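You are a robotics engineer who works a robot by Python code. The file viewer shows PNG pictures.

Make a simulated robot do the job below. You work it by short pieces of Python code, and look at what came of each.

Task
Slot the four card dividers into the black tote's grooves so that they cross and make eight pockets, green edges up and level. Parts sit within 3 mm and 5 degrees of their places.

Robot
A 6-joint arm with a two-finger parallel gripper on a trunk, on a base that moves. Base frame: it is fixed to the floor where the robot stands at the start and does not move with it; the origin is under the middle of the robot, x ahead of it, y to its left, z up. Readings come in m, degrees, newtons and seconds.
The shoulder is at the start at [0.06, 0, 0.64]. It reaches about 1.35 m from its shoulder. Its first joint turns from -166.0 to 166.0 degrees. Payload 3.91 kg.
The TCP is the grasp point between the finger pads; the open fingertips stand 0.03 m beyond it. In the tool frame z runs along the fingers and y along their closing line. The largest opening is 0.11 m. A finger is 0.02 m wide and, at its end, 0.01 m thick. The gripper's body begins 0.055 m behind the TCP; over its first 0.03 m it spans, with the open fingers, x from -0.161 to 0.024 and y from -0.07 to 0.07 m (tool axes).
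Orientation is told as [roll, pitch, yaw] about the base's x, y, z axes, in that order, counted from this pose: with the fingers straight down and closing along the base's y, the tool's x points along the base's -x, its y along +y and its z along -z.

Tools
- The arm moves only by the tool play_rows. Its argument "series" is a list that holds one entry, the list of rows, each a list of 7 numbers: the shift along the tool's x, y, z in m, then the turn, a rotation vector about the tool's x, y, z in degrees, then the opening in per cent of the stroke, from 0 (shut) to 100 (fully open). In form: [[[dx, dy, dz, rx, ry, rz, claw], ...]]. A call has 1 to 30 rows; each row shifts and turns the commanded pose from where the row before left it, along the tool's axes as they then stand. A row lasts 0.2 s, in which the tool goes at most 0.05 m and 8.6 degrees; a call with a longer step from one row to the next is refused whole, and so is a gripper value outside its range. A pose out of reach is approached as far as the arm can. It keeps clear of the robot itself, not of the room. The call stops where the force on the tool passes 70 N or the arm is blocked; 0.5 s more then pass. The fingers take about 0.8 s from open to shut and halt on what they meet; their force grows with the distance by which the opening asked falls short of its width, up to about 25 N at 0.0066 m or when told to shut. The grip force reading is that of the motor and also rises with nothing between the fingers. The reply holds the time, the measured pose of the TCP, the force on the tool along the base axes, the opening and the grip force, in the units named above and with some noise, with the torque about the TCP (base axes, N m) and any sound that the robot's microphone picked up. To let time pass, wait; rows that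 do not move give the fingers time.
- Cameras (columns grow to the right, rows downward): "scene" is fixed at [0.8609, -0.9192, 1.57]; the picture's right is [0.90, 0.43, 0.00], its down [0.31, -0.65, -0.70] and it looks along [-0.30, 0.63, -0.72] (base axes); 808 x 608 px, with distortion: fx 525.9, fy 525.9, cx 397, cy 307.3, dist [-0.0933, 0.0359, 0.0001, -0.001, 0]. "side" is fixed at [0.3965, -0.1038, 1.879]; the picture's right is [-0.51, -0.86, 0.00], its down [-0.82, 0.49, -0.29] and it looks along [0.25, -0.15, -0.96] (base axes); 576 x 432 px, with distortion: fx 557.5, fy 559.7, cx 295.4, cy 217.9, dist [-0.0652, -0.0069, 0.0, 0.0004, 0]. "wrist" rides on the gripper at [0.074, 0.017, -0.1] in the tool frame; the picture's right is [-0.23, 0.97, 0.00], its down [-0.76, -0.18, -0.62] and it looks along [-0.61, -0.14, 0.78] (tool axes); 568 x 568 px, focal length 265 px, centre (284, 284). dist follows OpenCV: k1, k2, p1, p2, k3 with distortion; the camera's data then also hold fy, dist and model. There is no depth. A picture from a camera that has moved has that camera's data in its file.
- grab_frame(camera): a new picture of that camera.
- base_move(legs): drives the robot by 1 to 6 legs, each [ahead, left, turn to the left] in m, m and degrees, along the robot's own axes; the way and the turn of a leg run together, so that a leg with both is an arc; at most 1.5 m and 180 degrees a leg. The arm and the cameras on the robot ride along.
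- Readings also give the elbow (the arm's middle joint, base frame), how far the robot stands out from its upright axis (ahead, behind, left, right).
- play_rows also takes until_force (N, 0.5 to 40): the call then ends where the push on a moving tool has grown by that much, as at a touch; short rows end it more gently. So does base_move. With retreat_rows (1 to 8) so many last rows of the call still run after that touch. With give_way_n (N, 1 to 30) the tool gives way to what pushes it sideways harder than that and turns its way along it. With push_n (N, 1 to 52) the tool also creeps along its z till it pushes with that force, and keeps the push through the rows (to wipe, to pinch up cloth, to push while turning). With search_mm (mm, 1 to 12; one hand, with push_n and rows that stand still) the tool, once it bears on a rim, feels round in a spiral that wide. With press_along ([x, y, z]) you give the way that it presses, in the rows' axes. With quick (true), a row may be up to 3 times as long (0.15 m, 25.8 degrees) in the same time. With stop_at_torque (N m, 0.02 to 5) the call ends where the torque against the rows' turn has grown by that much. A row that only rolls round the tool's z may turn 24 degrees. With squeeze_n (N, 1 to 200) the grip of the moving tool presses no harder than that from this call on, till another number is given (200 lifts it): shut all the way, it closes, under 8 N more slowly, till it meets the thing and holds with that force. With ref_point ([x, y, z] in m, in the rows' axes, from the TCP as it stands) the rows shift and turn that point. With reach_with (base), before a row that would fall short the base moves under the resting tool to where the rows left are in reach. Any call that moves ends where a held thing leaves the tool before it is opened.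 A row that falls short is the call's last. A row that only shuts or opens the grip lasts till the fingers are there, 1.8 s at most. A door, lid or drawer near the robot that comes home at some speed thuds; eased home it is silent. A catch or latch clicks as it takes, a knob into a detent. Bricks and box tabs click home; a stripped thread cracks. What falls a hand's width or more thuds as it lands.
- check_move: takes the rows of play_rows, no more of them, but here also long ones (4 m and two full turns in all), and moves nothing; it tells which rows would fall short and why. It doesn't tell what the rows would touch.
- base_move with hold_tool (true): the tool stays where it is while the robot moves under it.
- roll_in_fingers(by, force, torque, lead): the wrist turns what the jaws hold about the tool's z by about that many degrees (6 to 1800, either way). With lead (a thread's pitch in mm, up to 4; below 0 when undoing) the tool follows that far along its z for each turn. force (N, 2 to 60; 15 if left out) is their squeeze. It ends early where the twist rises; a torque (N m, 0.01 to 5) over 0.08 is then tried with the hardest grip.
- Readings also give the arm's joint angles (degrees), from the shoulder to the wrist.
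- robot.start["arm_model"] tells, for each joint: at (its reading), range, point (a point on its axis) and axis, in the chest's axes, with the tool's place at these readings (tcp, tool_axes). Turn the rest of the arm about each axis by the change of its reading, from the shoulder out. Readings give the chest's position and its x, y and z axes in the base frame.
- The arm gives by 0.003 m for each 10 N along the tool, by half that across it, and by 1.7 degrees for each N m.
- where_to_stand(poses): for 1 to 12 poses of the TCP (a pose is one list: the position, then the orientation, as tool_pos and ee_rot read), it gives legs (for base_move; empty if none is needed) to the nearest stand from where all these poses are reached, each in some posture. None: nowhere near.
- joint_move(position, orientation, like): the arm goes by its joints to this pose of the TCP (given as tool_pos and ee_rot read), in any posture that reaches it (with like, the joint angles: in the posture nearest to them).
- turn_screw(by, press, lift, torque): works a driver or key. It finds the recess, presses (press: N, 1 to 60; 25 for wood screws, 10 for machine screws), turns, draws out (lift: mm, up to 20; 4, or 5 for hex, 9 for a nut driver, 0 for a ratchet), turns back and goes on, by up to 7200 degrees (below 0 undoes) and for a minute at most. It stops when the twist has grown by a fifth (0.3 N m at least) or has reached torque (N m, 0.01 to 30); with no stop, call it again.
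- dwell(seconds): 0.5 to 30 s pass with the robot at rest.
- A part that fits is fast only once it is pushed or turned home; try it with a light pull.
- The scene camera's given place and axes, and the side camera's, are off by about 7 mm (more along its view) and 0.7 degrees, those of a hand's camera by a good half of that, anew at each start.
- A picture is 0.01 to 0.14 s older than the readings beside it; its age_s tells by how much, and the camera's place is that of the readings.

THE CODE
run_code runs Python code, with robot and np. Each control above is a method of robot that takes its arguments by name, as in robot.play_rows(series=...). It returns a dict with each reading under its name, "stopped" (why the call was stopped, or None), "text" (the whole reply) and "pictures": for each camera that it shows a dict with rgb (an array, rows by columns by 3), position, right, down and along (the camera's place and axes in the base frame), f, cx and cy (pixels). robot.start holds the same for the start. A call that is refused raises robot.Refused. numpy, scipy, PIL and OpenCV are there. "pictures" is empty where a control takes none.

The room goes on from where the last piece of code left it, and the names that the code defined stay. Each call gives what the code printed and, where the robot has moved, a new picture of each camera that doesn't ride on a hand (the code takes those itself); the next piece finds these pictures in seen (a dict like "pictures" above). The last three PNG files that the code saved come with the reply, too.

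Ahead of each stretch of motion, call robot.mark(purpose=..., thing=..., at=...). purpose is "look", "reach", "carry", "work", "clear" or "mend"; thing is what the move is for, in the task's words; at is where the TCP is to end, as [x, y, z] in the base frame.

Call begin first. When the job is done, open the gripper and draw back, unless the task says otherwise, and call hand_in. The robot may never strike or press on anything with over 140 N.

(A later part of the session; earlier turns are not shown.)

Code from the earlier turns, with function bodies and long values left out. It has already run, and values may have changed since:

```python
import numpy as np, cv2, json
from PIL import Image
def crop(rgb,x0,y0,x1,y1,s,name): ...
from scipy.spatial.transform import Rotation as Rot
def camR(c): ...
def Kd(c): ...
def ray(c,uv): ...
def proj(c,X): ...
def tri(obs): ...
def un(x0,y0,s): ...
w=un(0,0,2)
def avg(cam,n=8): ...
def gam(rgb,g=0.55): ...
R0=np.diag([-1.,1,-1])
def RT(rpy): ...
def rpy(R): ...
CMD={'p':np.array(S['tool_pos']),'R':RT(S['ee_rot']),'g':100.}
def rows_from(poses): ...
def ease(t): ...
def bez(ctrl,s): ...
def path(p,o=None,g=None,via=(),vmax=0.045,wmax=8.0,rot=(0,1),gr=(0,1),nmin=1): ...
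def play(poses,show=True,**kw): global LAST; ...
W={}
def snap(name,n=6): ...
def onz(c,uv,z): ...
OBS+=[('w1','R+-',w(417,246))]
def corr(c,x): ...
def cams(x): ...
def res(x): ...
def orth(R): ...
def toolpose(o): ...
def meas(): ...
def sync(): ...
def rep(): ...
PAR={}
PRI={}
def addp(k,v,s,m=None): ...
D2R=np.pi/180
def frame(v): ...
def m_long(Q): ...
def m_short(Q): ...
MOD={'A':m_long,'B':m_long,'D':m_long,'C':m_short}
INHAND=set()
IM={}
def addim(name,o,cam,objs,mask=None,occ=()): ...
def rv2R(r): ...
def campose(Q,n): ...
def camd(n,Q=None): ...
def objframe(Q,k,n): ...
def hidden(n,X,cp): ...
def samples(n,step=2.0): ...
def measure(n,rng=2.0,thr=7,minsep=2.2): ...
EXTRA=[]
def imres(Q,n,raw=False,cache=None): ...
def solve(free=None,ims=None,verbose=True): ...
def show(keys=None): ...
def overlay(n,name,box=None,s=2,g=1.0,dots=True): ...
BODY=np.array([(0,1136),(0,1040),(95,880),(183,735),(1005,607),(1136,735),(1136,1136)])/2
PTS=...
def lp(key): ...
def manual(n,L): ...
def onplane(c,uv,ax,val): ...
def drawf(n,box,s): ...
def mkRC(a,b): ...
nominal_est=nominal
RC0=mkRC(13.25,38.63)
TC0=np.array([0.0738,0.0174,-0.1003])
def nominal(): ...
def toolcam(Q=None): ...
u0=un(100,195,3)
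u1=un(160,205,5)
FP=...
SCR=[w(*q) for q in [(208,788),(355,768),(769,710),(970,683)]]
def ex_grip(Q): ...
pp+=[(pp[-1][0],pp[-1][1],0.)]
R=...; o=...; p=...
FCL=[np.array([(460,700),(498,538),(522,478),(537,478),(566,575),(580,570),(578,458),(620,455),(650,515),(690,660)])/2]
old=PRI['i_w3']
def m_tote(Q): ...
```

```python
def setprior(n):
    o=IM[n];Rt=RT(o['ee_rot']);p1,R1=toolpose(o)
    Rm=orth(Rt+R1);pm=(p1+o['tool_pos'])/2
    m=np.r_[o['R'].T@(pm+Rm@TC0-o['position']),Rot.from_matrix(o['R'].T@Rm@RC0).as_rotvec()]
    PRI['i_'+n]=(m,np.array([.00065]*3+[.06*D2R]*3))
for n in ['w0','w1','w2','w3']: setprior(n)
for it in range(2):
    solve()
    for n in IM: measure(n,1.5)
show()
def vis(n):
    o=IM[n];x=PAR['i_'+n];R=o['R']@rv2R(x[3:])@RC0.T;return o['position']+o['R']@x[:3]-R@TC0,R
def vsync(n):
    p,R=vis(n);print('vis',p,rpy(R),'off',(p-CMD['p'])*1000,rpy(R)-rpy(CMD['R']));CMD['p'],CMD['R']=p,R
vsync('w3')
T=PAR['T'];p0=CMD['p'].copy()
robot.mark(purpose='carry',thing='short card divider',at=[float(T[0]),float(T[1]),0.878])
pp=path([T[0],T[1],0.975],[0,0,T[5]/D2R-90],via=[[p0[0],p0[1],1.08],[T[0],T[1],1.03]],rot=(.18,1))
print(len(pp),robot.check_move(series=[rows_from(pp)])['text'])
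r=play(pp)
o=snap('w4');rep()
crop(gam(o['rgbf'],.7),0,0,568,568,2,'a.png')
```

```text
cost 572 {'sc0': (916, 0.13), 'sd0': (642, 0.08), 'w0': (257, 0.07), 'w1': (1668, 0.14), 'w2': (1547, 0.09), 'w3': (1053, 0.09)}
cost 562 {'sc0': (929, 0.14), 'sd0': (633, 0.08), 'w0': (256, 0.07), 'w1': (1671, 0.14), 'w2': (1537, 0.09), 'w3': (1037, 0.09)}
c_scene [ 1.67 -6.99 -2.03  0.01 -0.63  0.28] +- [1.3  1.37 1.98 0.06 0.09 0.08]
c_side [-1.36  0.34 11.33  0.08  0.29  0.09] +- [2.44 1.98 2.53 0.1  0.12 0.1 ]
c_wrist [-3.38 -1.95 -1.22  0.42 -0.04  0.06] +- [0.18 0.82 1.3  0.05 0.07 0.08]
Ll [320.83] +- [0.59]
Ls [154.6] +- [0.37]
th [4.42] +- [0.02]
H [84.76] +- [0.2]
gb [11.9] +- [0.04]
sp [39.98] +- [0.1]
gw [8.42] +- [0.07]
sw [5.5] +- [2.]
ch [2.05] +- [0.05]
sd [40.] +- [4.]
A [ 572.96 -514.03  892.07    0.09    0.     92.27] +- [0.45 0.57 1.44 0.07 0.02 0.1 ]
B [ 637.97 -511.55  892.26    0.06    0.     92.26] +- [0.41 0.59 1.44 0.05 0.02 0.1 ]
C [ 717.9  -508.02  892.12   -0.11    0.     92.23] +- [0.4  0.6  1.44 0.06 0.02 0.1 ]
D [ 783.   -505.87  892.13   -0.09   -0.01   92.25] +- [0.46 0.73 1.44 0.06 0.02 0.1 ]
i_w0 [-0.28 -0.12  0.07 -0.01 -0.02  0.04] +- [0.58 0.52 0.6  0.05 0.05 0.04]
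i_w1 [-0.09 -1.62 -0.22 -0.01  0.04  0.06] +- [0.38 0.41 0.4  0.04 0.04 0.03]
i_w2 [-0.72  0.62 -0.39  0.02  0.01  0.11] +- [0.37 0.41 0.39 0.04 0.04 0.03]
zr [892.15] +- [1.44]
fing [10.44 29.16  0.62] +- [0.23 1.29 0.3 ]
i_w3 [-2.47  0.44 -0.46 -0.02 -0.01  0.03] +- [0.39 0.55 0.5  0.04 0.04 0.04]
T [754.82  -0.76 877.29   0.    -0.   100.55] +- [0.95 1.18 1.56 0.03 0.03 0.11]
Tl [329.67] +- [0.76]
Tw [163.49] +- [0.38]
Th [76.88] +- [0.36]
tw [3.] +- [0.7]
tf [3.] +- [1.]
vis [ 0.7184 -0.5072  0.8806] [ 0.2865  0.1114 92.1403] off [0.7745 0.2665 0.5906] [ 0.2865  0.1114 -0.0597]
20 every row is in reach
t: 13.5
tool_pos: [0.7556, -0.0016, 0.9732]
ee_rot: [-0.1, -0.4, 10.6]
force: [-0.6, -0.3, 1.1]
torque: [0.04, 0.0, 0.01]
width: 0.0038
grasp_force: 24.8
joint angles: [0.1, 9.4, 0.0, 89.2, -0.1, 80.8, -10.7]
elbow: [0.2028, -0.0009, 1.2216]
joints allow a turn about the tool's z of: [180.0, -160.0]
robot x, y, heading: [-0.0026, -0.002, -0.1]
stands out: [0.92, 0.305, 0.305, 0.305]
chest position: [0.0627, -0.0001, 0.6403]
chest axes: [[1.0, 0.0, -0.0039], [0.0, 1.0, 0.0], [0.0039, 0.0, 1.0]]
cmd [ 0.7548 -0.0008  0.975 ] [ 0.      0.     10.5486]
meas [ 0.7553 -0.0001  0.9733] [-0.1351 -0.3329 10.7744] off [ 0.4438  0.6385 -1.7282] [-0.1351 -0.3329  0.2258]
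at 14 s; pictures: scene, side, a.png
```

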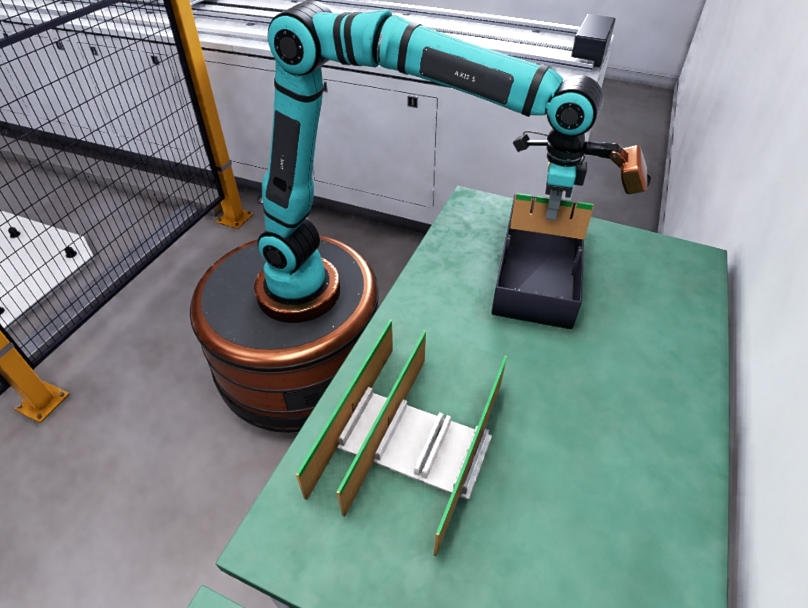

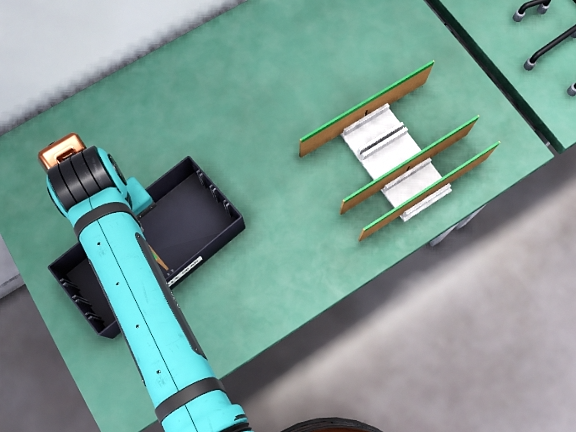

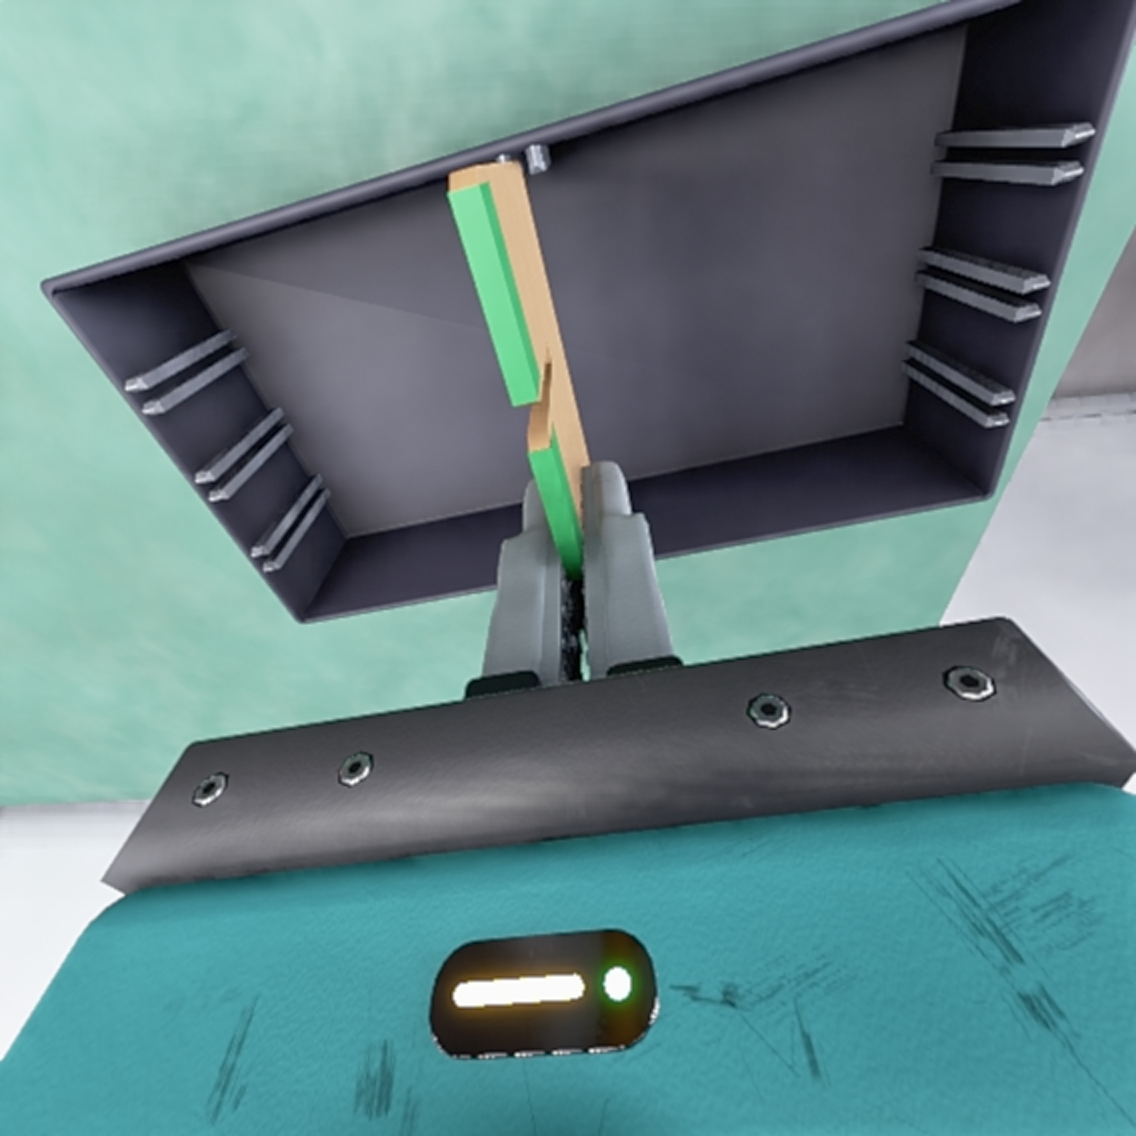

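```python
def objframe(Q,k,n):
    p,R=frame(Q[k])
    if k in INHAND:
        n=IM[n].get('hand',n);o=IM[n];x=Q['i_'+n]
        Rt=o['R']@rv2R(x[3:])@RC0.T;pt=o['position']+o['R']@x[:3]-Rt@TC0;Rt=Rt@R0
        return pt+Rt@p,Rt@R
    return p,R
def m_short_free(Q):
    E,B=m_short(Q);H,t=Q['H'][0],Q['th'][0]
    return np.concatenate([E,[[(-.06,s*t/2,-H),(.06,s*t/2,-H)] for s in (-1,1)]]),B
addp('rg',0.006,.002);addp('rt',0.003,.001);addp('rd',0.008,.002)
m_tote0=m_tote
def m_tote(Q):
    E,B=m_tote0(Q);E=list(E)
    a,b,h,t,fl,sp,rg,rt,rd=Q['Tl'][0]/2,Q['Tw'][0]/2,*[Q[k][0] for k in ['Th','tw','tf','sp','rg','rt','rd']];a-=t;b-=t;z=-h+fl
    for s in (-1,1):
        E+=[[(-a,s*b,z),(a,s*b,z)],[(s*a,-b,z),(s*a,b,z)]]
        for q in (-1,1):
            for c_ in (-sp,0,sp):
                lo,hi=np.sort([[s*a,c_+q*rg/2,z],[s*(a-rd),c_+q*(rg/2+rt),-.003]],0);B.append((lo,hi))
            lo,hi=np.sort([[q*rg/2,s*b,z],[q*(rg/2+rt),s*(b-rd),-.003]],0);B.append((lo,hi))
    return np.array(E),B
MOD['T']=m_tote
addp('hC',[-.0008,0,.0115,0,0,0],[.002,.0005,.002,.2*D2R,.5*D2R,.2*D2R]);MOD['hC']=m_short_free;INHAND.add('hC')
addim('w4',W['w4'],'wrist',['T','hC'],[BODY]+FCL);setprior('w4')
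sc4=avg('scene');sc4['hand']='w4';addim('sc4',sc4,'scene',['hC','T'],[[(544,180),(566,180),(560,222),(544,222)]])
for rng in (4,2.5):
    for n in ('w4','sc4'): measure(n,rng if n=='w4' else 1.5)
    solve(['i_w4','hC','T','Tl','Tw','Th','tw','tf'],['w4','sc4','sc0','sd0'])
for it in range(2):
    for n in IM: measure(n,1.5)
    solve()
show()
def rel(k,n,t='T'):
    p,R=objframe(PAR,k,n);q,Q=objframe(PAR,t,n);print(k,'in',t,np.round(Q.T@(p-q)*1000,2),np.round(Rot.from_matrix(Q.T@R).as_euler('xyz',degrees=True),2))
    L=PAR['Ls' if 'C' in k else 'Ll'][0]/2
    for s in (-1,1): print('  bottom corner',np.round(Q.T@(p+R@[s*L,0,-PAR['H'][0]]-q)*1000,2))
rel('hC','w4')
overlay('w4','a.png',(0,0,568,330),2.4,.6,False);overlay('w4','b.png',(215,55,295,125),12,.6,False);overlay('sc4','c.png',(480,185,610,335),7,.6,False)
```

```text
cost 542 {'w4': (1187, 0.11), 'sc4': (234, 0.16), 'sc0': (929, 0.14), 'sd0': (631, 0.09)}
cost 514 {'w4': (1258, 0.11), 'sc4': (244, 0.15), 'sc0': (929, 0.14), 'sd0': (631, 0.09)}
cost 833 {'sc0': (985, 0.14), 'sd0': (736, 0.1), 'w0': (256, 0.07), 'w1': (1676, 0.14), 'w2': (1537, 0.09), 'w3': (1037, 0.09), 'w4': (1301, 0.11), 'sc4': (245, 0.14)}
cost 838 {'sc0': (994, 0.15), 'sd0': (735, 0.1), 'w0': (256, 0.07), 'w1': (1671, 0.14), 'w2': (1535, 0.09), 'w3': (1034, 0.09), 'w4': (1302, 0.11), 'sc4': (251, 0.14)}
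c_scene [ 0.54 -6.74 -0.42 -0.01 -0.56  0.26] +- [0.94 1.09 1.51 0.05 0.06 0.06]
c_side [-0.81  1.52 13.1   0.15  0.29  0.04] +- [1.69 1.49 1.8  0.07 0.08 0.06]
c_wrist [-3.39 -1.84 -0.95  0.45 -0.03  0.04] +- [0.14 0.7  1.02 0.04 0.05 0.05]
Ll [320.54] +- [0.46]
Ls [154.16] +- [0.26]
th [4.42] +- [0.02]
H [84.68] +- [0.15]
gb [11.86] +- [0.03]
sp [40.] +- [0.08]
gw [8.67] +- [0.05]
sw [5.5] +- [2.]
ch [2.07] +- [0.05]
sd [40.] +- [4.]
A [ 573.17 -514.11  891.95    0.11    0.01   92.28] +- [0.43 0.52 1.17 0.06 0.02 0.07]
B [ 638.05 -511.58  892.18    0.07    0.01   92.26] +- [0.4  0.52 1.17 0.05 0.02 0.06]
C [ 717.82 -508.1   892.1    -0.14    0.     92.23] +- [0.38 0.49 1.17 0.05 0.02 0.06]
D [ 782.79 -505.89  892.08   -0.13   -0.     92.25] +- [0.39 0.59 1.17 0.05 0.02 0.06]
i_w0 [-0.37  0.05  0.3  -0.02 -0.03  0.05] +- [0.55 0.49 0.54 0.05 0.05 0.04]
i_w1 [ 0.06 -1.82 -0.02 -0.02  0.02  0.07] +- [0.36 0.38 0.38 0.04 0.04 0.03]
i_w2 [-0.6   0.47 -0.36 -0.01 -0.01  0.12] +- [0.35 0.4  0.36 0.04 0.03 0.03]
zr [892.08] +- [1.17]
fing [10.4  29.08  0.54] +- [0.23 1.13 0.26]
i_w3 [-2.35  0.36 -0.4  -0.04 -0.02  0.04] +- [0.37 0.54 0.48 0.04 0.04 0.04]
T [754.12  -1.16 876.99   0.01  -0.01 100.71] +- [0.58 0.6  1.21 0.03 0.03 0.07]
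Tl [330.33] +- [0.48]
Tw [163.31] +- [0.25]
Th [76.48] +- [0.25]
tw [3.68] +- [0.09]
tf [4.18] +- [0.31]
rg [6.] +- [2.]
rt [3.] +- [1.]
rd [8.] +- [2.]
hC [-0.86 -0.24 11.71 -0.09 -0.24  0.01] +- [0.39 0.13 1.13 0.05 0.07 0.07]
i_w4 [-0.41  0.6  -0.19  0.03  0.01  0.02] +- [0.57 0.51 0.49 0.05 0.05 0.04]
hC in T [  0.17  -0.57 108.47] [ -0.2   -0.56 -89.94]
  bottom corner [-0.2  75.67 23.04]
  bottom corner [ -0.04 -78.48  24.55]
at 14 s; pictures: a.png, b.png, c.png
```

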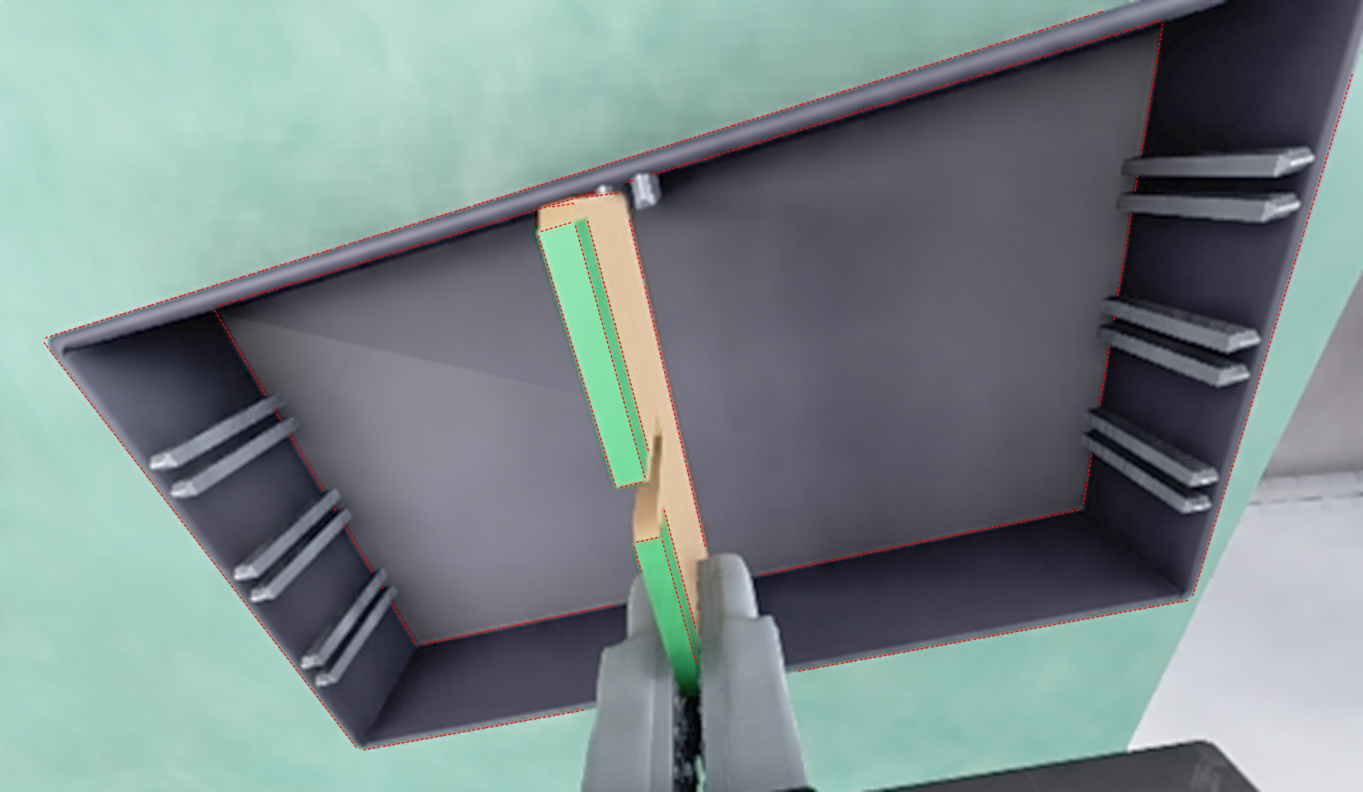

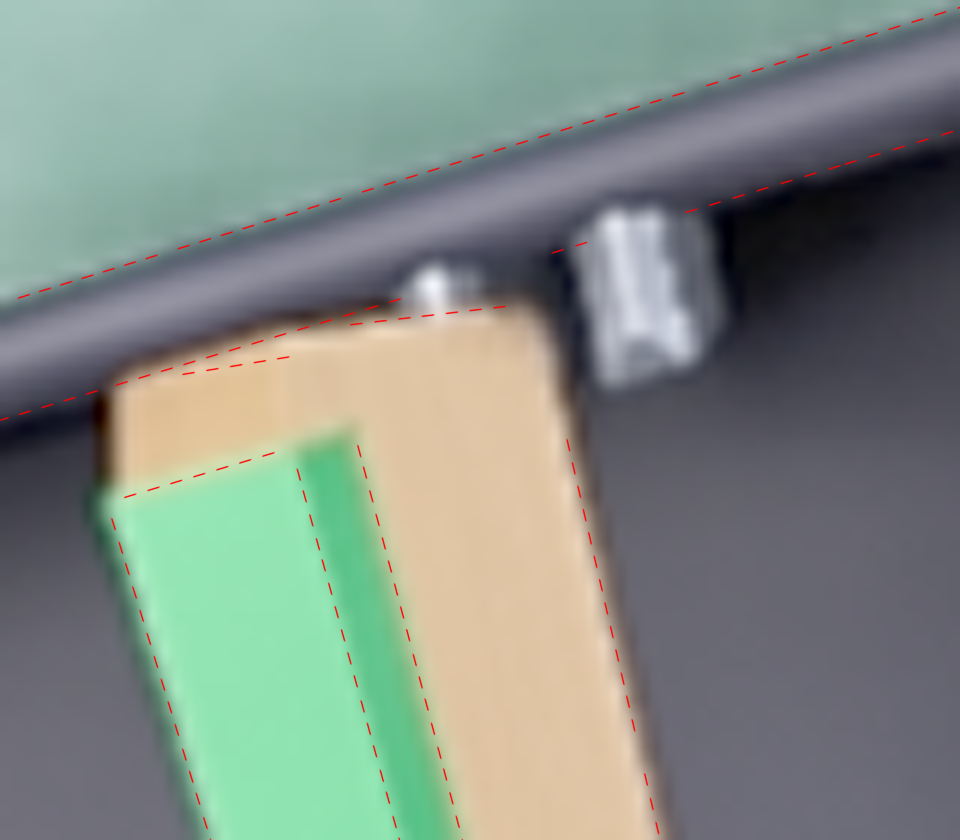

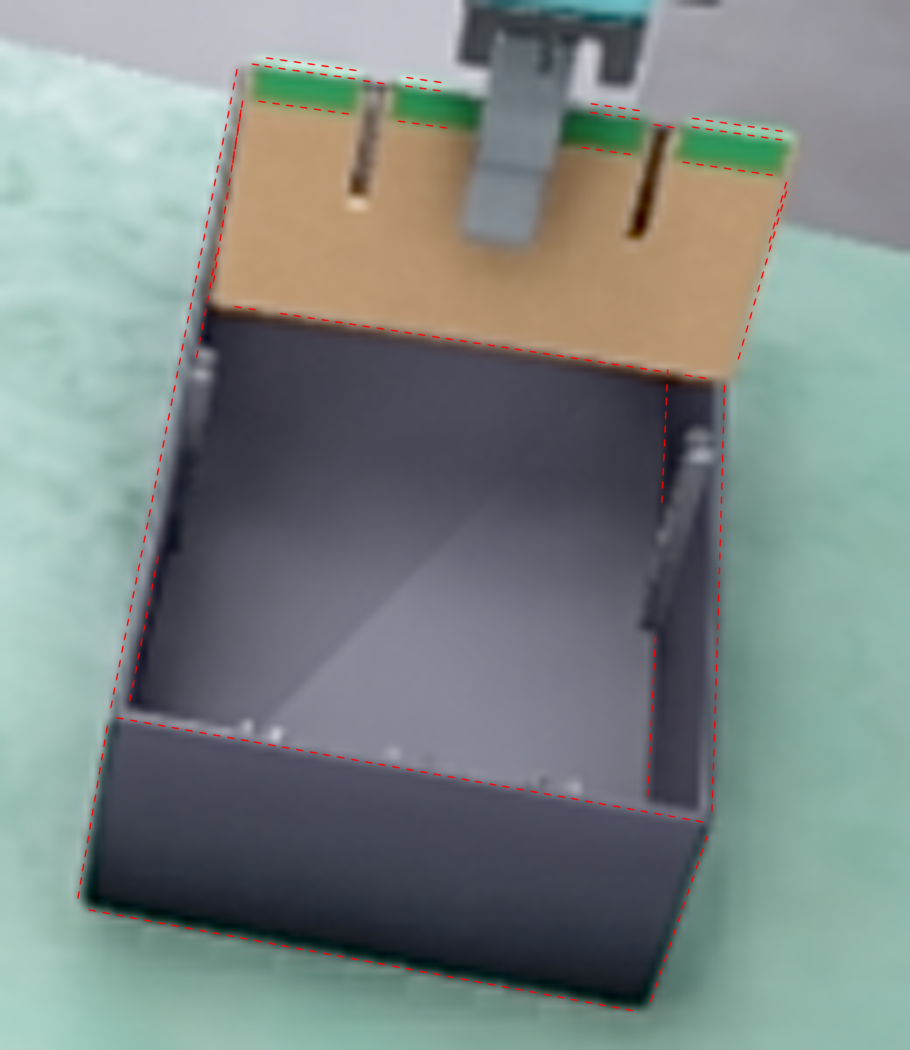

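```python
def aim(k,v,zb,t='T',du=0):
    q,Q=frame(PAR[t]);Rd=Q@(Rot.from_euler('z',-90,degrees=True).as_matrix() if 'C' in k else np.eye(3))
    pd=q+Q@np.array([du,v,zb+PAR['H'][0]]);p,R=frame(PAR[k]);Ry=Rd@R.T
    return pd-Ry@p,rpy(Ry@R0)
def track(n,objs,mask,extra=(),scene=None,rngs=(4,2,1.5)):
    snap(n);addim(n,W[n],'wrist',objs,[BODY]+mask);setprior(n);PAR['i_'+n]=PRI['i_'+n][0].copy()
    for rng in rngs: measure(n,rng);solve(['i_'+n,*extra],[n],rng==rngs[-1])
    show(['i_'+n,*extra])
vsync('w4')
p,o_=aim('hC',0,0.004);print(p,o_)
robot.mark(purpose='carry',thing='short card divider',at=aim('hC',0,-0.0725)[0].tolist())
r=play(path(p,o_,nmin=4))
track('w5',['T','hC'],FCL);rel('hC','w5');print((vis('w5')[0]-CMD['p'])*1000,rpy(vis('w5')[1])-rpy(CMD['R']))
overlay('w5','a.png',(0,0,568,340),2.4,.6,False);overlay('w5','b.png',(215,55,295,125),12,.6,False)
```

```text
vis [ 0.7555 -0.0005  0.9738] [-0.1027 -0.31   10.7643] off [ 0.7203  0.2482 -1.2416] [-0.1027 -0.31    0.2157]
[ 0.7549 -0.0008  0.954 ] [ 0.0945  0.2512 10.7043]
t: 14.8
tool_pos: [0.7551, -0.0008, 0.9549]
ee_rot: [0.2, 0.3, 10.6]
force: [-0.2, -0.6, 0.0]
torque: [-0.02, -0.03, 0.01]
width: 0.0038
grasp_force: 24.6
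joint angles: [0.1, 9.8, 0.0, 90.7, 0.2, 79.7, -10.8]
elbow: [0.2094, 0.0026, 1.217]
joints allow a turn about the tool's z of: [180.0, -160.0]
robot x, y, heading: [-0.0026, -0.002, -0.1]
stands out: [0.92, 0.305, 0.305, 0.305]
chest position: [0.0627, -0.0001, 0.6403]
chest axes: [[1.0, 0.0, -0.0039], [0.0, 1.0, 0.0], [0.0039, 0.0, 1.0]]
cmd [ 0.7549 -0.0008  0.954 ] [ 0.0945  0.2512 10.7043]
cost 117 {'w5': (1267, 0.12)}
i_w5 [-0.23  0.76 -0.37  0.01  0.02  0.05] +- [0.23 0.14 0.06 0.03 0.04 0.02]
hC in T [ 0.02 -0.08 89.78] [  0.14   0.16 -89.96]
  bottom corner [ 0.17 77.24  5.32]
  bottom corner [  0.29 -76.92   4.89]
[0.035  0.0594 1.1041] [0.1417 0.161  0.0434]
at 15 s; pictures: scene, side, a.png, b.png
```

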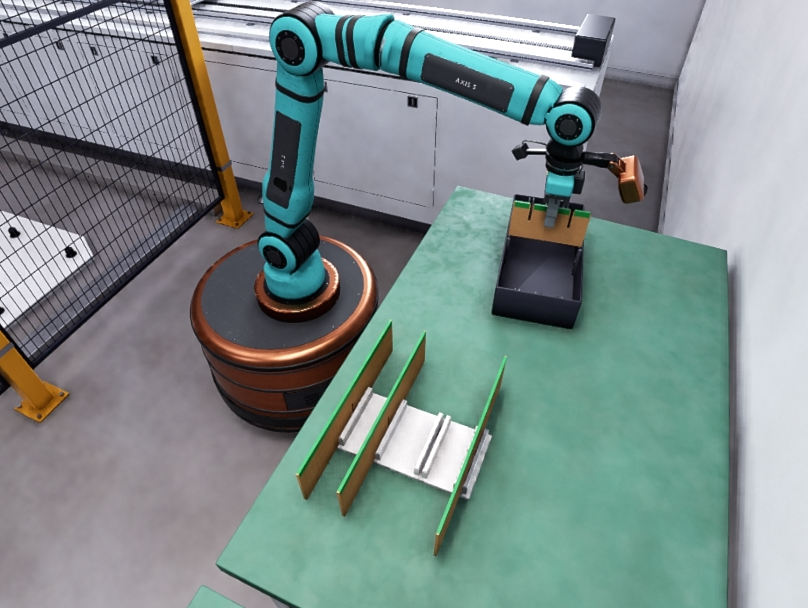

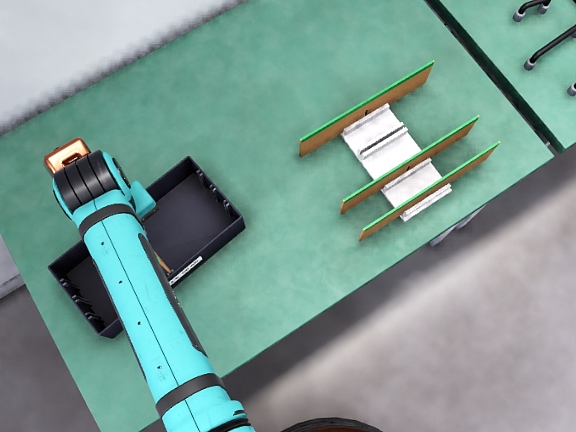

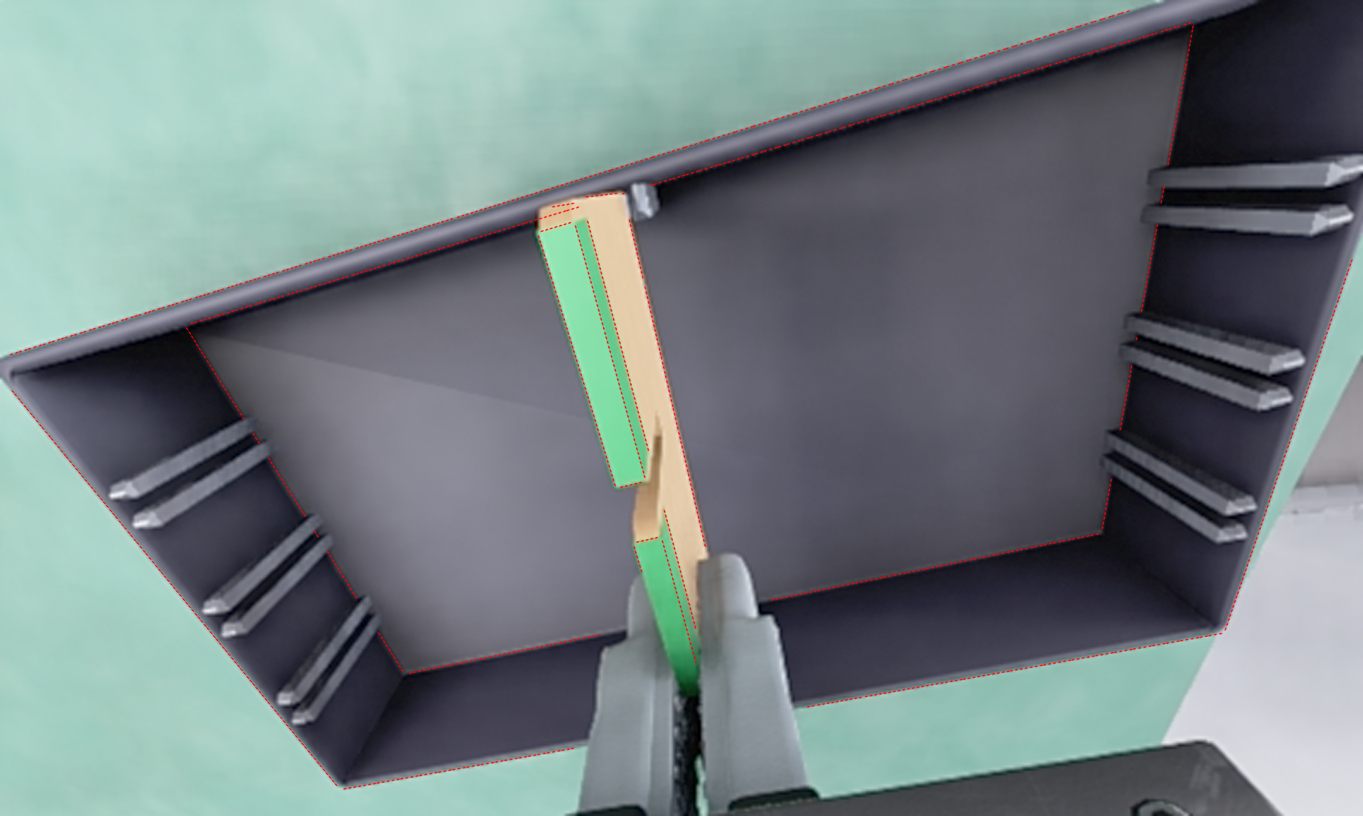

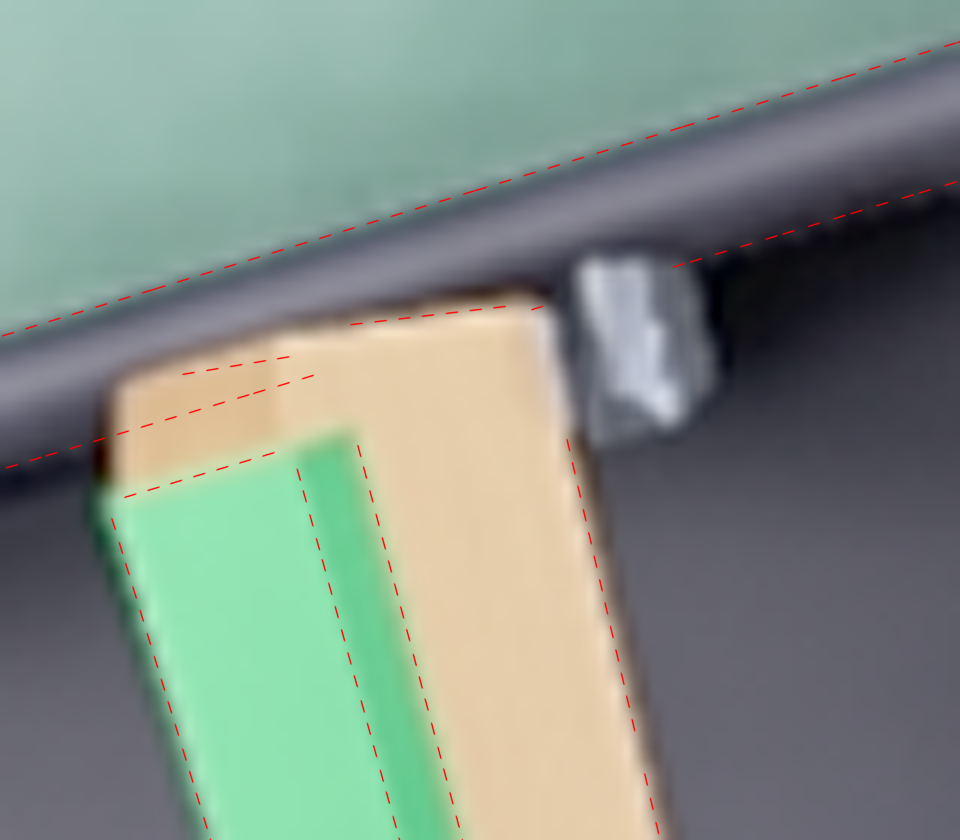

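```python
def down(steps,p1=None,o1=None,nfix=2):
    p0=CMD['p'].copy();Ra=CMD['R'];rv=np.zeros(3) if o1 is None else Rot.from_matrix(Ra.T@RT(o1)).as_rotvec();dxy=np.zeros(3) if p1 is None else np.r_[(p1-p0)[:2],0]
    return [(p0+dxy*min(1,(i+1)/nfix)-[0,0,z],Ra@rv2R(rv*min(1,(i+1)/nfix)),CMD['g']) for i,z in enumerate(np.cumsum(steps)/1000)]
r=play(down([2]*7+[3.5]+[5]*10+[3.5,2.5]+[1.2]*6),until_force=4)
track('w6',['T','hC'],FCL,extra=[]);rel('hC','w6');print((vis('w6')[0]-CMD['p'])*1000,rpy(vis('w6')[1])-rpy(CMD['R']))
overlay('w6','a.png',(0,0,568,400),2.4,.6,False)
crop(gam(avg('scene')['rgbf'],.7),480,185,610,335,7,'b.png')
```

```text
STOPPED stopped in row 26: the force on the tool changed by as much as was asked; the commanded pose now lies on the row's line, as far along as the tool got
t: 20.5
tool_pos: [0.7544, -0.0022, 0.8773]
ee_rot: [0.3, 0.2, 10.7]
force: [-0.3, 0.4, 0.2]
torque: [0.06, -0.08, 0.04]
width: 0.0038
grasp_force: 25.2
joint angles: [0.2, 10.9, 0.0, 97.4, 0.3, 71.7, -10.9]
elbow: [0.2175, -0.0018, 1.2149]
joints allow a turn about the tool's z of: [180.0, -160.0]
robot x, y, heading: [-0.0026, -0.002, -0.1]
stands out: [0.919, 0.305, 0.305, 0.305]
chest position: [0.0626, -0.0001, 0.6403]
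chest axes: [[1.0, 0.0, -0.0038], [0.0, 1.0, 0.0], [0.0038, 0.0, 1.0]]
stopped in row 26: the force on the tool changed by as much as was asked; the commanded pose now lies on the row's line, as far along as the tool got
cmd [ 0.7544 -0.0022  0.8773] [ 0.3  0.2 10.7]
cost 141 {'w6': (945, 0.14)}
i_w6 [-2.    1.78  0.77  0.16  0.08  0.11] +- [0.18 0.11 0.04 0.03 0.03 0.02]
hC in T [-0.5   0.62 12.66] [  0.35   0.15 -89.89]
  bottom corner [ -0.13  77.93 -71.81]
  bottom corner [  0.16 -76.23 -72.21]
[-0.0981  0.9007  0.6456] [0.1418 0.2023 0.1114]
at 20 s; pictures: scene, side, a.png, b.png
```

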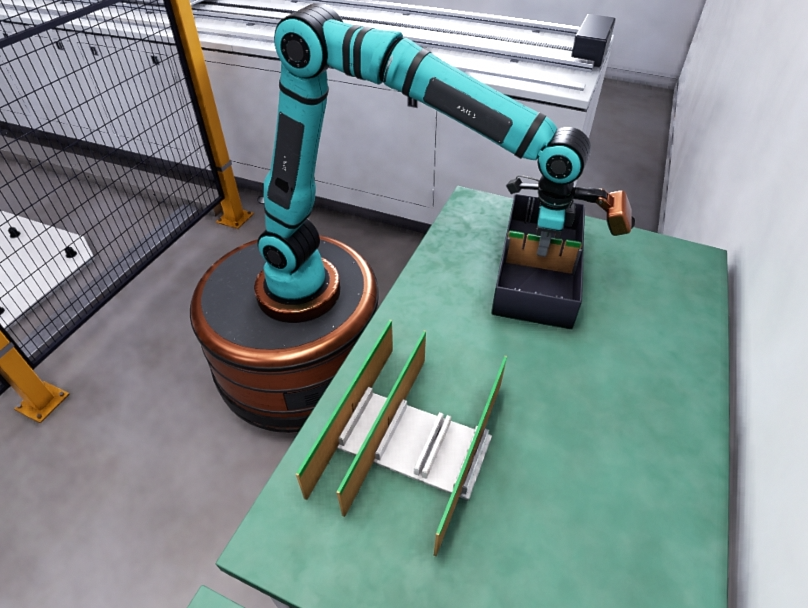

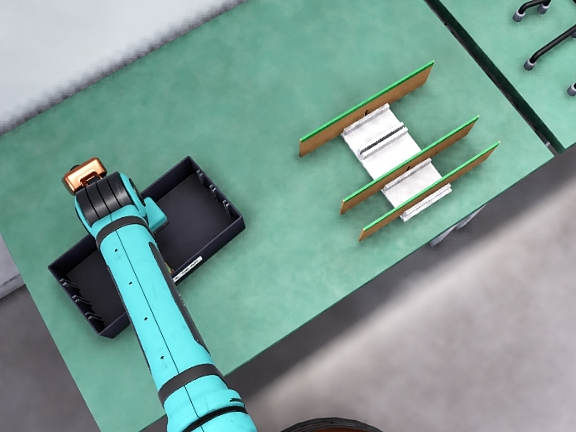

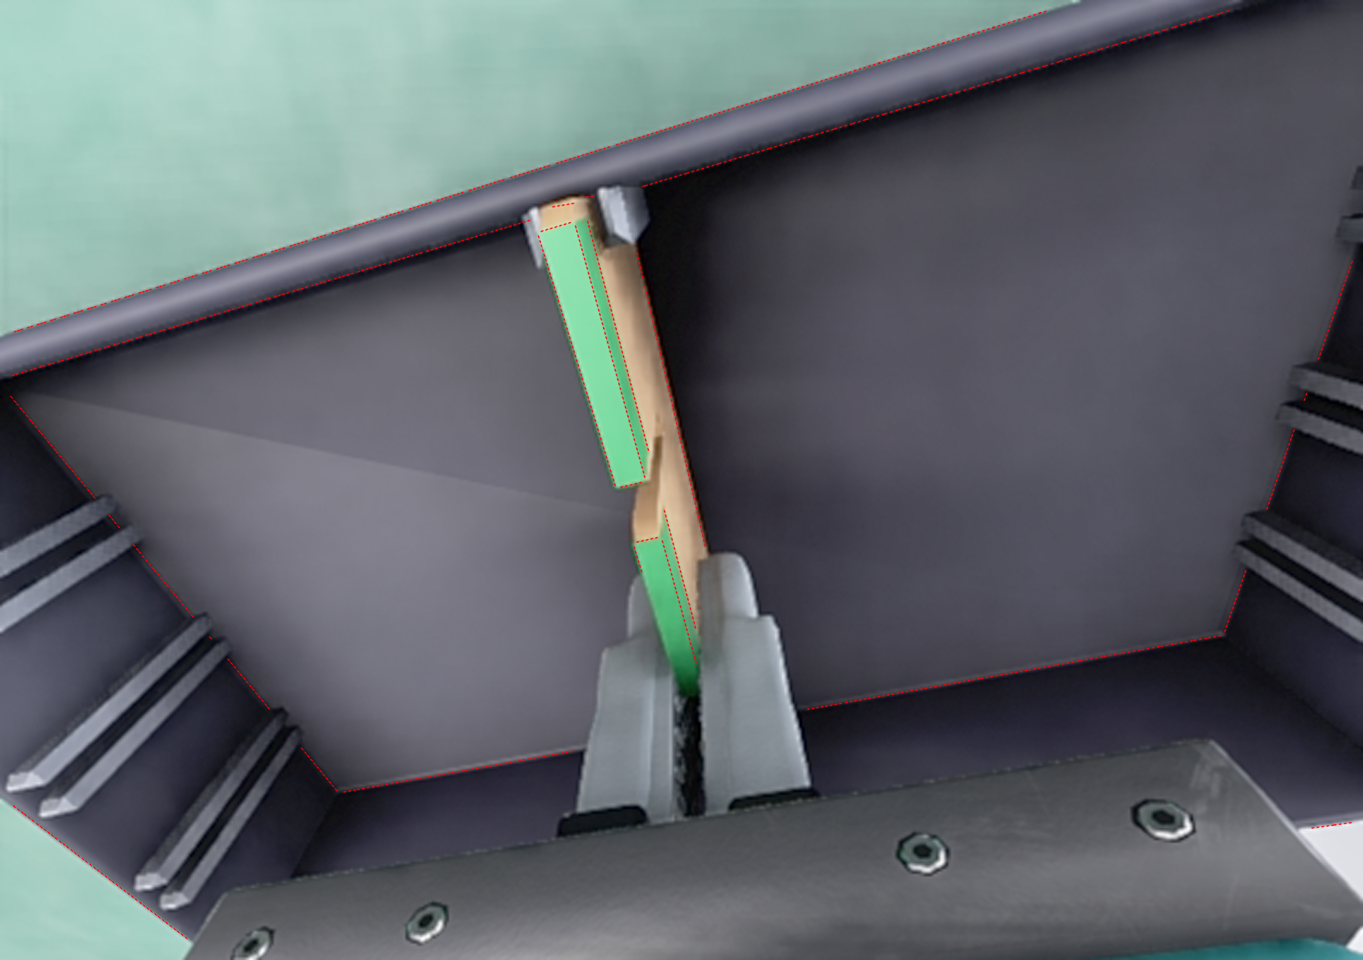

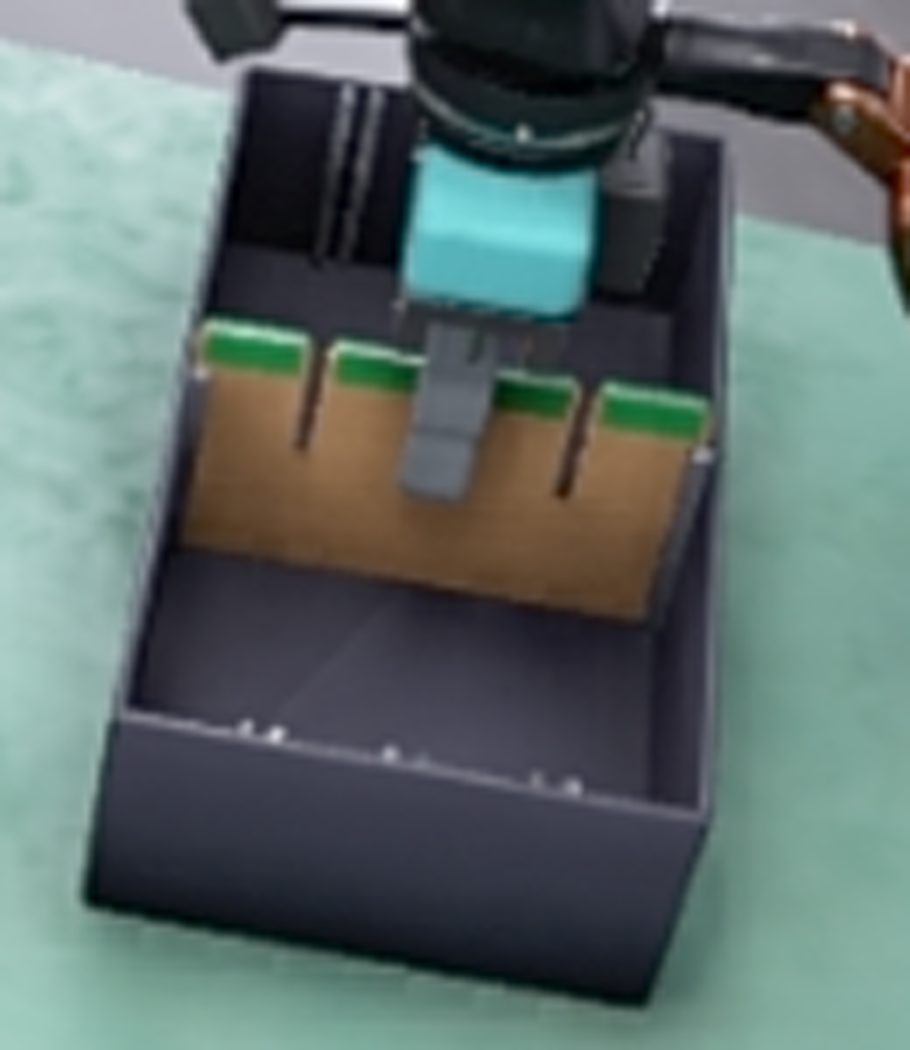

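```python
for it in range(2):
    solve()
    for n in IM: measure(n,1.5)
show(['c_wrist','T','Tl','Tw','Th','tw','tf','Ll','Ls','H','sp','A','B','D','hC']);rel('hC','w5');rel('hC','w6')
def rect(n,k,vface,u0,u1,z0,z1,s=8,g=.7):
    p,R=objframe(PAR,k,n);U,Z=np.meshgrid(np.arange(u0,u1,1/s)+.5/s,np.arange(z1,z0,-1/s)-.5/s)
    X=np.stack([U,0*U+vface,Z],-1).reshape(-1,3)/1000@R.T+p;uv=proj(camd(n),X).reshape(*U.shape,2).astype(np.float32)
    im=cv2.remap(gam(IM[n]['rgbf'],g),uv[...,0],uv[...,1],cv2.INTER_CUBIC)
    for u in range(int(np.ceil(u0/5))*5,int(u1),5): cv2.line(im,(int((u-u0)*s),0),(int((u-u0)*s),im.shape[0] if u==0 else 15),(255,0,0),1)
    for z in range(int(np.ceil(z0/10))*10,int(z1),10): cv2.line(im,(0,int((z1-z)*s)),(15,int((z1-z)*s)),(255,0,0),1)
    return im
Image.fromarray(np.hstack([rect('w2','A',-2,-15,15,-75,5),rect('w1','A',-2,-15,15,-75,5),rect('w3','B',-2,-15,15,-75,5),rect('w3','D',2,-15,15,-75,5),rect('w4','hC',2,-55,-25,-75,5)])).save('a.png')
```

```text
cost 1056 {'sc0': (994, 0.15), 'sd0': (735, 0.1), 'w0': (256, 0.07), 'w1': (1671, 0.14), 'w2': (1535, 0.09), 'w3': (1034, 0.09), 'w4': (1302, 0.1), 'sc4': (251, 0.14), 'w5': (1267, 0.11), 'w6': (945, 0.11)}
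cost 1037 {'sc0': (992, 0.15), 'sd0': (734, 0.1), 'w0': (256, 0.06), 'w1': (1673, 0.14), 'w2': (1533, 0.09), 'w3': (1033, 0.09), 'w4': (1303, 0.1), 'sc4': (249, 0.14), 'w5': (1243, 0.1), 'w6': (971, 0.11)}
c_wrist [-3.5  -1.7  -0.53  0.52  0.03  0.05] +- [0.13 0.69 0.99 0.04 0.04 0.05]
T [754.01  -0.65 876.32   0.     0.01 100.71] +- [0.47 0.39 1.15 0.03 0.03 0.06]
Tl [330.37] +- [0.41]
Tw [163.38] +- [0.21]
Th [76.53] +- [0.24]
tw [3.75] +- [0.05]
tf [4.12] +- [0.26]
Ll [320.45] +- [0.43]
Ls [154.18] +- [0.23]
H [84.68] +- [0.14]
sp [40.03] +- [0.07]
A [ 573.12 -513.83  891.59    0.14    0.01   92.27] +- [0.43 0.51 1.15 0.06 0.02 0.06]
B [ 638.04 -511.29  891.79    0.1     0.01   92.27] +- [0.4  0.51 1.15 0.05 0.02 0.06]
D [ 782.82 -505.65  891.67   -0.09    0.     92.28] +- [0.38 0.56 1.15 0.05 0.02 0.06]
hC [-0.61 -0.28 11.49 -0.02 -0.17  0.01] +- [0.38 0.13 1.12 0.04 0.06 0.06]
hC in T [-0.28 -0.12 89.98] [  0.19   0.21 -89.96]
  bottom corner [-0.05 77.29  5.59]
  bottom corner [  0.06 -76.89   5.01]
hC in T [-0.84  0.67 12.73] [  0.41   0.17 -89.9 ]
  bottom corner [ -0.37  78.01 -71.71]
  bottom corner [ -0.1  -76.18 -72.17]
at 20 s; pictures: a.png
```

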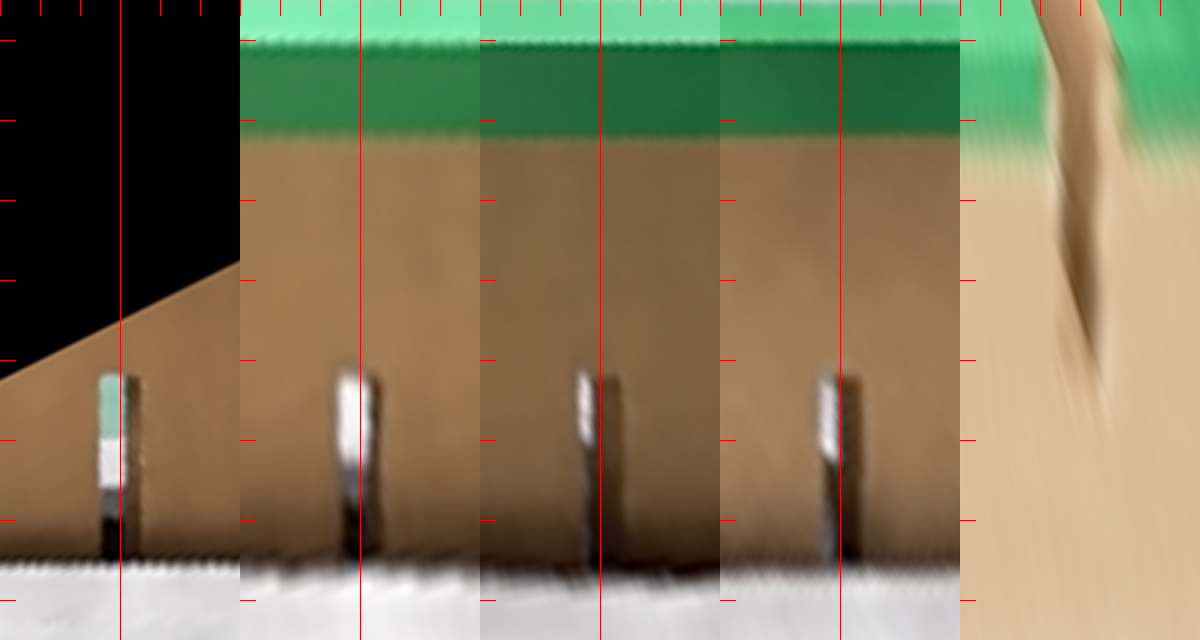

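```python
vsync('w6')
q,Q=frame(PAR['T']);p0=CMD['p']-Q[:,1]*0.0006
robot.mark(purpose='clear',thing='short card divider',at=(p0+[0,0,.06]).tolist())
pp=[(p0,CMD['R'],0.),(p0,CMD['R'],14.)]+[(p0+[0,0,z],CMD['R'],g) for z,g in [(.008,18),(.026,22),(.048,25),(.06,25)]]
r=play(pp,False)
addp('pC',np.r_[q+Q@[0,0,.0126],0,0,PAR['T'][5]-90*D2R],[.002,.002,.002,1*D2R,.1*D2R,1*D2R]);MOD['pC']=m_short_free
FOP=[np.array([(385,710),(395,680),(445,545),(483,480),(524,476),(542,535),(535,700)])/2,np.array([(619,450),(670,445),(708,500),(770,650),(652,670),(622,510)])/2]
track('w7',['T','pC'],FOP,extra=['pC']);rel('pC','w7');vsync('w7')
overlay('w7','a.png',(0,0,568,360),2.4,.6,False)
def reach(k,n,objs):
    d=PAR[k];g=d[:3]-[0,0,.011];p0=CMD['p'].copy()
    robot.mark(purpose='reach',thing='long card divider',at=g.tolist())
    pp=path(g+[0,0,.012],[0,0,d[5]/D2R],25,via=[[p0[0],p0[1],.99],[g[0],g[1],1.03],[g[0],g[1],.99]],rot=(0.03,.72))
    return pp
pp=reach('D','w8',list('ABD'))
for x in pp: print(x[0],rpy(x[1])[2])
print(robot.check_move(series=[rows_from(pp)])['text'])
```

```text
vis [ 0.754  -0.0011  0.8776] [ 0.4156  0.3366 10.7918] off [-0.4202  1.0623  0.2643] [0.1156 0.1366 0.0918]
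cost 143 {'w7': (1190, 0.13)}
i_w7 [-0.59 -0.66 -0.38 -0.05 -0.    0.03] +- [0.22 0.13 0.05 0.03 0.03 0.02]
pC [753.28  -0.53 889.16   0.07   0.17  10.79] +- [0.06 0.13 0.14 0.06 0.08 0.03]
pC in T [ 0.25  0.7  12.84] [  0.08   0.17 -89.91]
  bottom corner [  0.25  78.04 -71.61]
  bottom corner [  0.48 -76.15 -72.06]
vis [0.7536 0.0003 0.9377] [-0.1294  0.226  10.3163] off [-0.9748  1.2818  0.1734] [-0.545  -0.1107 -0.4755]
[ 0.7536 -0.0004  0.9408] 10.31626464020778
[ 0.754  -0.0064  0.9477] 10.31626464020778
[ 0.7547 -0.0192  0.9548] 12.288340059639172
[ 0.7558 -0.0374  0.9615] 16.28150042430343
[ 0.7571 -0.0603  0.9679] 21.153347449582903
[ 0.7586 -0.0871  0.9738] 26.786719679452084
[ 0.7604 -0.1173  0.9792] 33.06445547047087
[ 0.7623 -0.1501  0.9841] 39.86939345654473
[ 0.7643 -0.185   0.9882] 47.084373100320065
[ 0.7664 -0.2215  0.9917] 54.59223519526046
[ 0.7686 -0.2588  0.9942] 62.27582216723948
[ 0.7707 -0.2966  0.9957] 70.01797806352806
[ 0.7729 -0.334   0.9959] 77.70154820294111
[ 0.775  -0.3706  0.9946] 85.20937856400491
[ 0.777  -0.4056  0.9913] 92.28021158824927
[ 0.7789 -0.4382  0.9852] 92.28021158824927
[ 0.7806 -0.4671  0.9751] 92.28021158824927
[ 0.7819 -0.4893  0.9592] 92.28021158824927
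[ 0.7826 -0.5012  0.9388] 92.28021158824927
[ 0.7828 -0.5049  0.9197] 92.28021158824927
[ 0.7828 -0.5056  0.9051] 92.28021158824927
[ 0.7828 -0.5057  0.8959] 92.28021158824927
[ 0.7828 -0.5057  0.8927] 92.28021158824927
every row is in reach
at 22 s; pictures: scene, side, a.png
```

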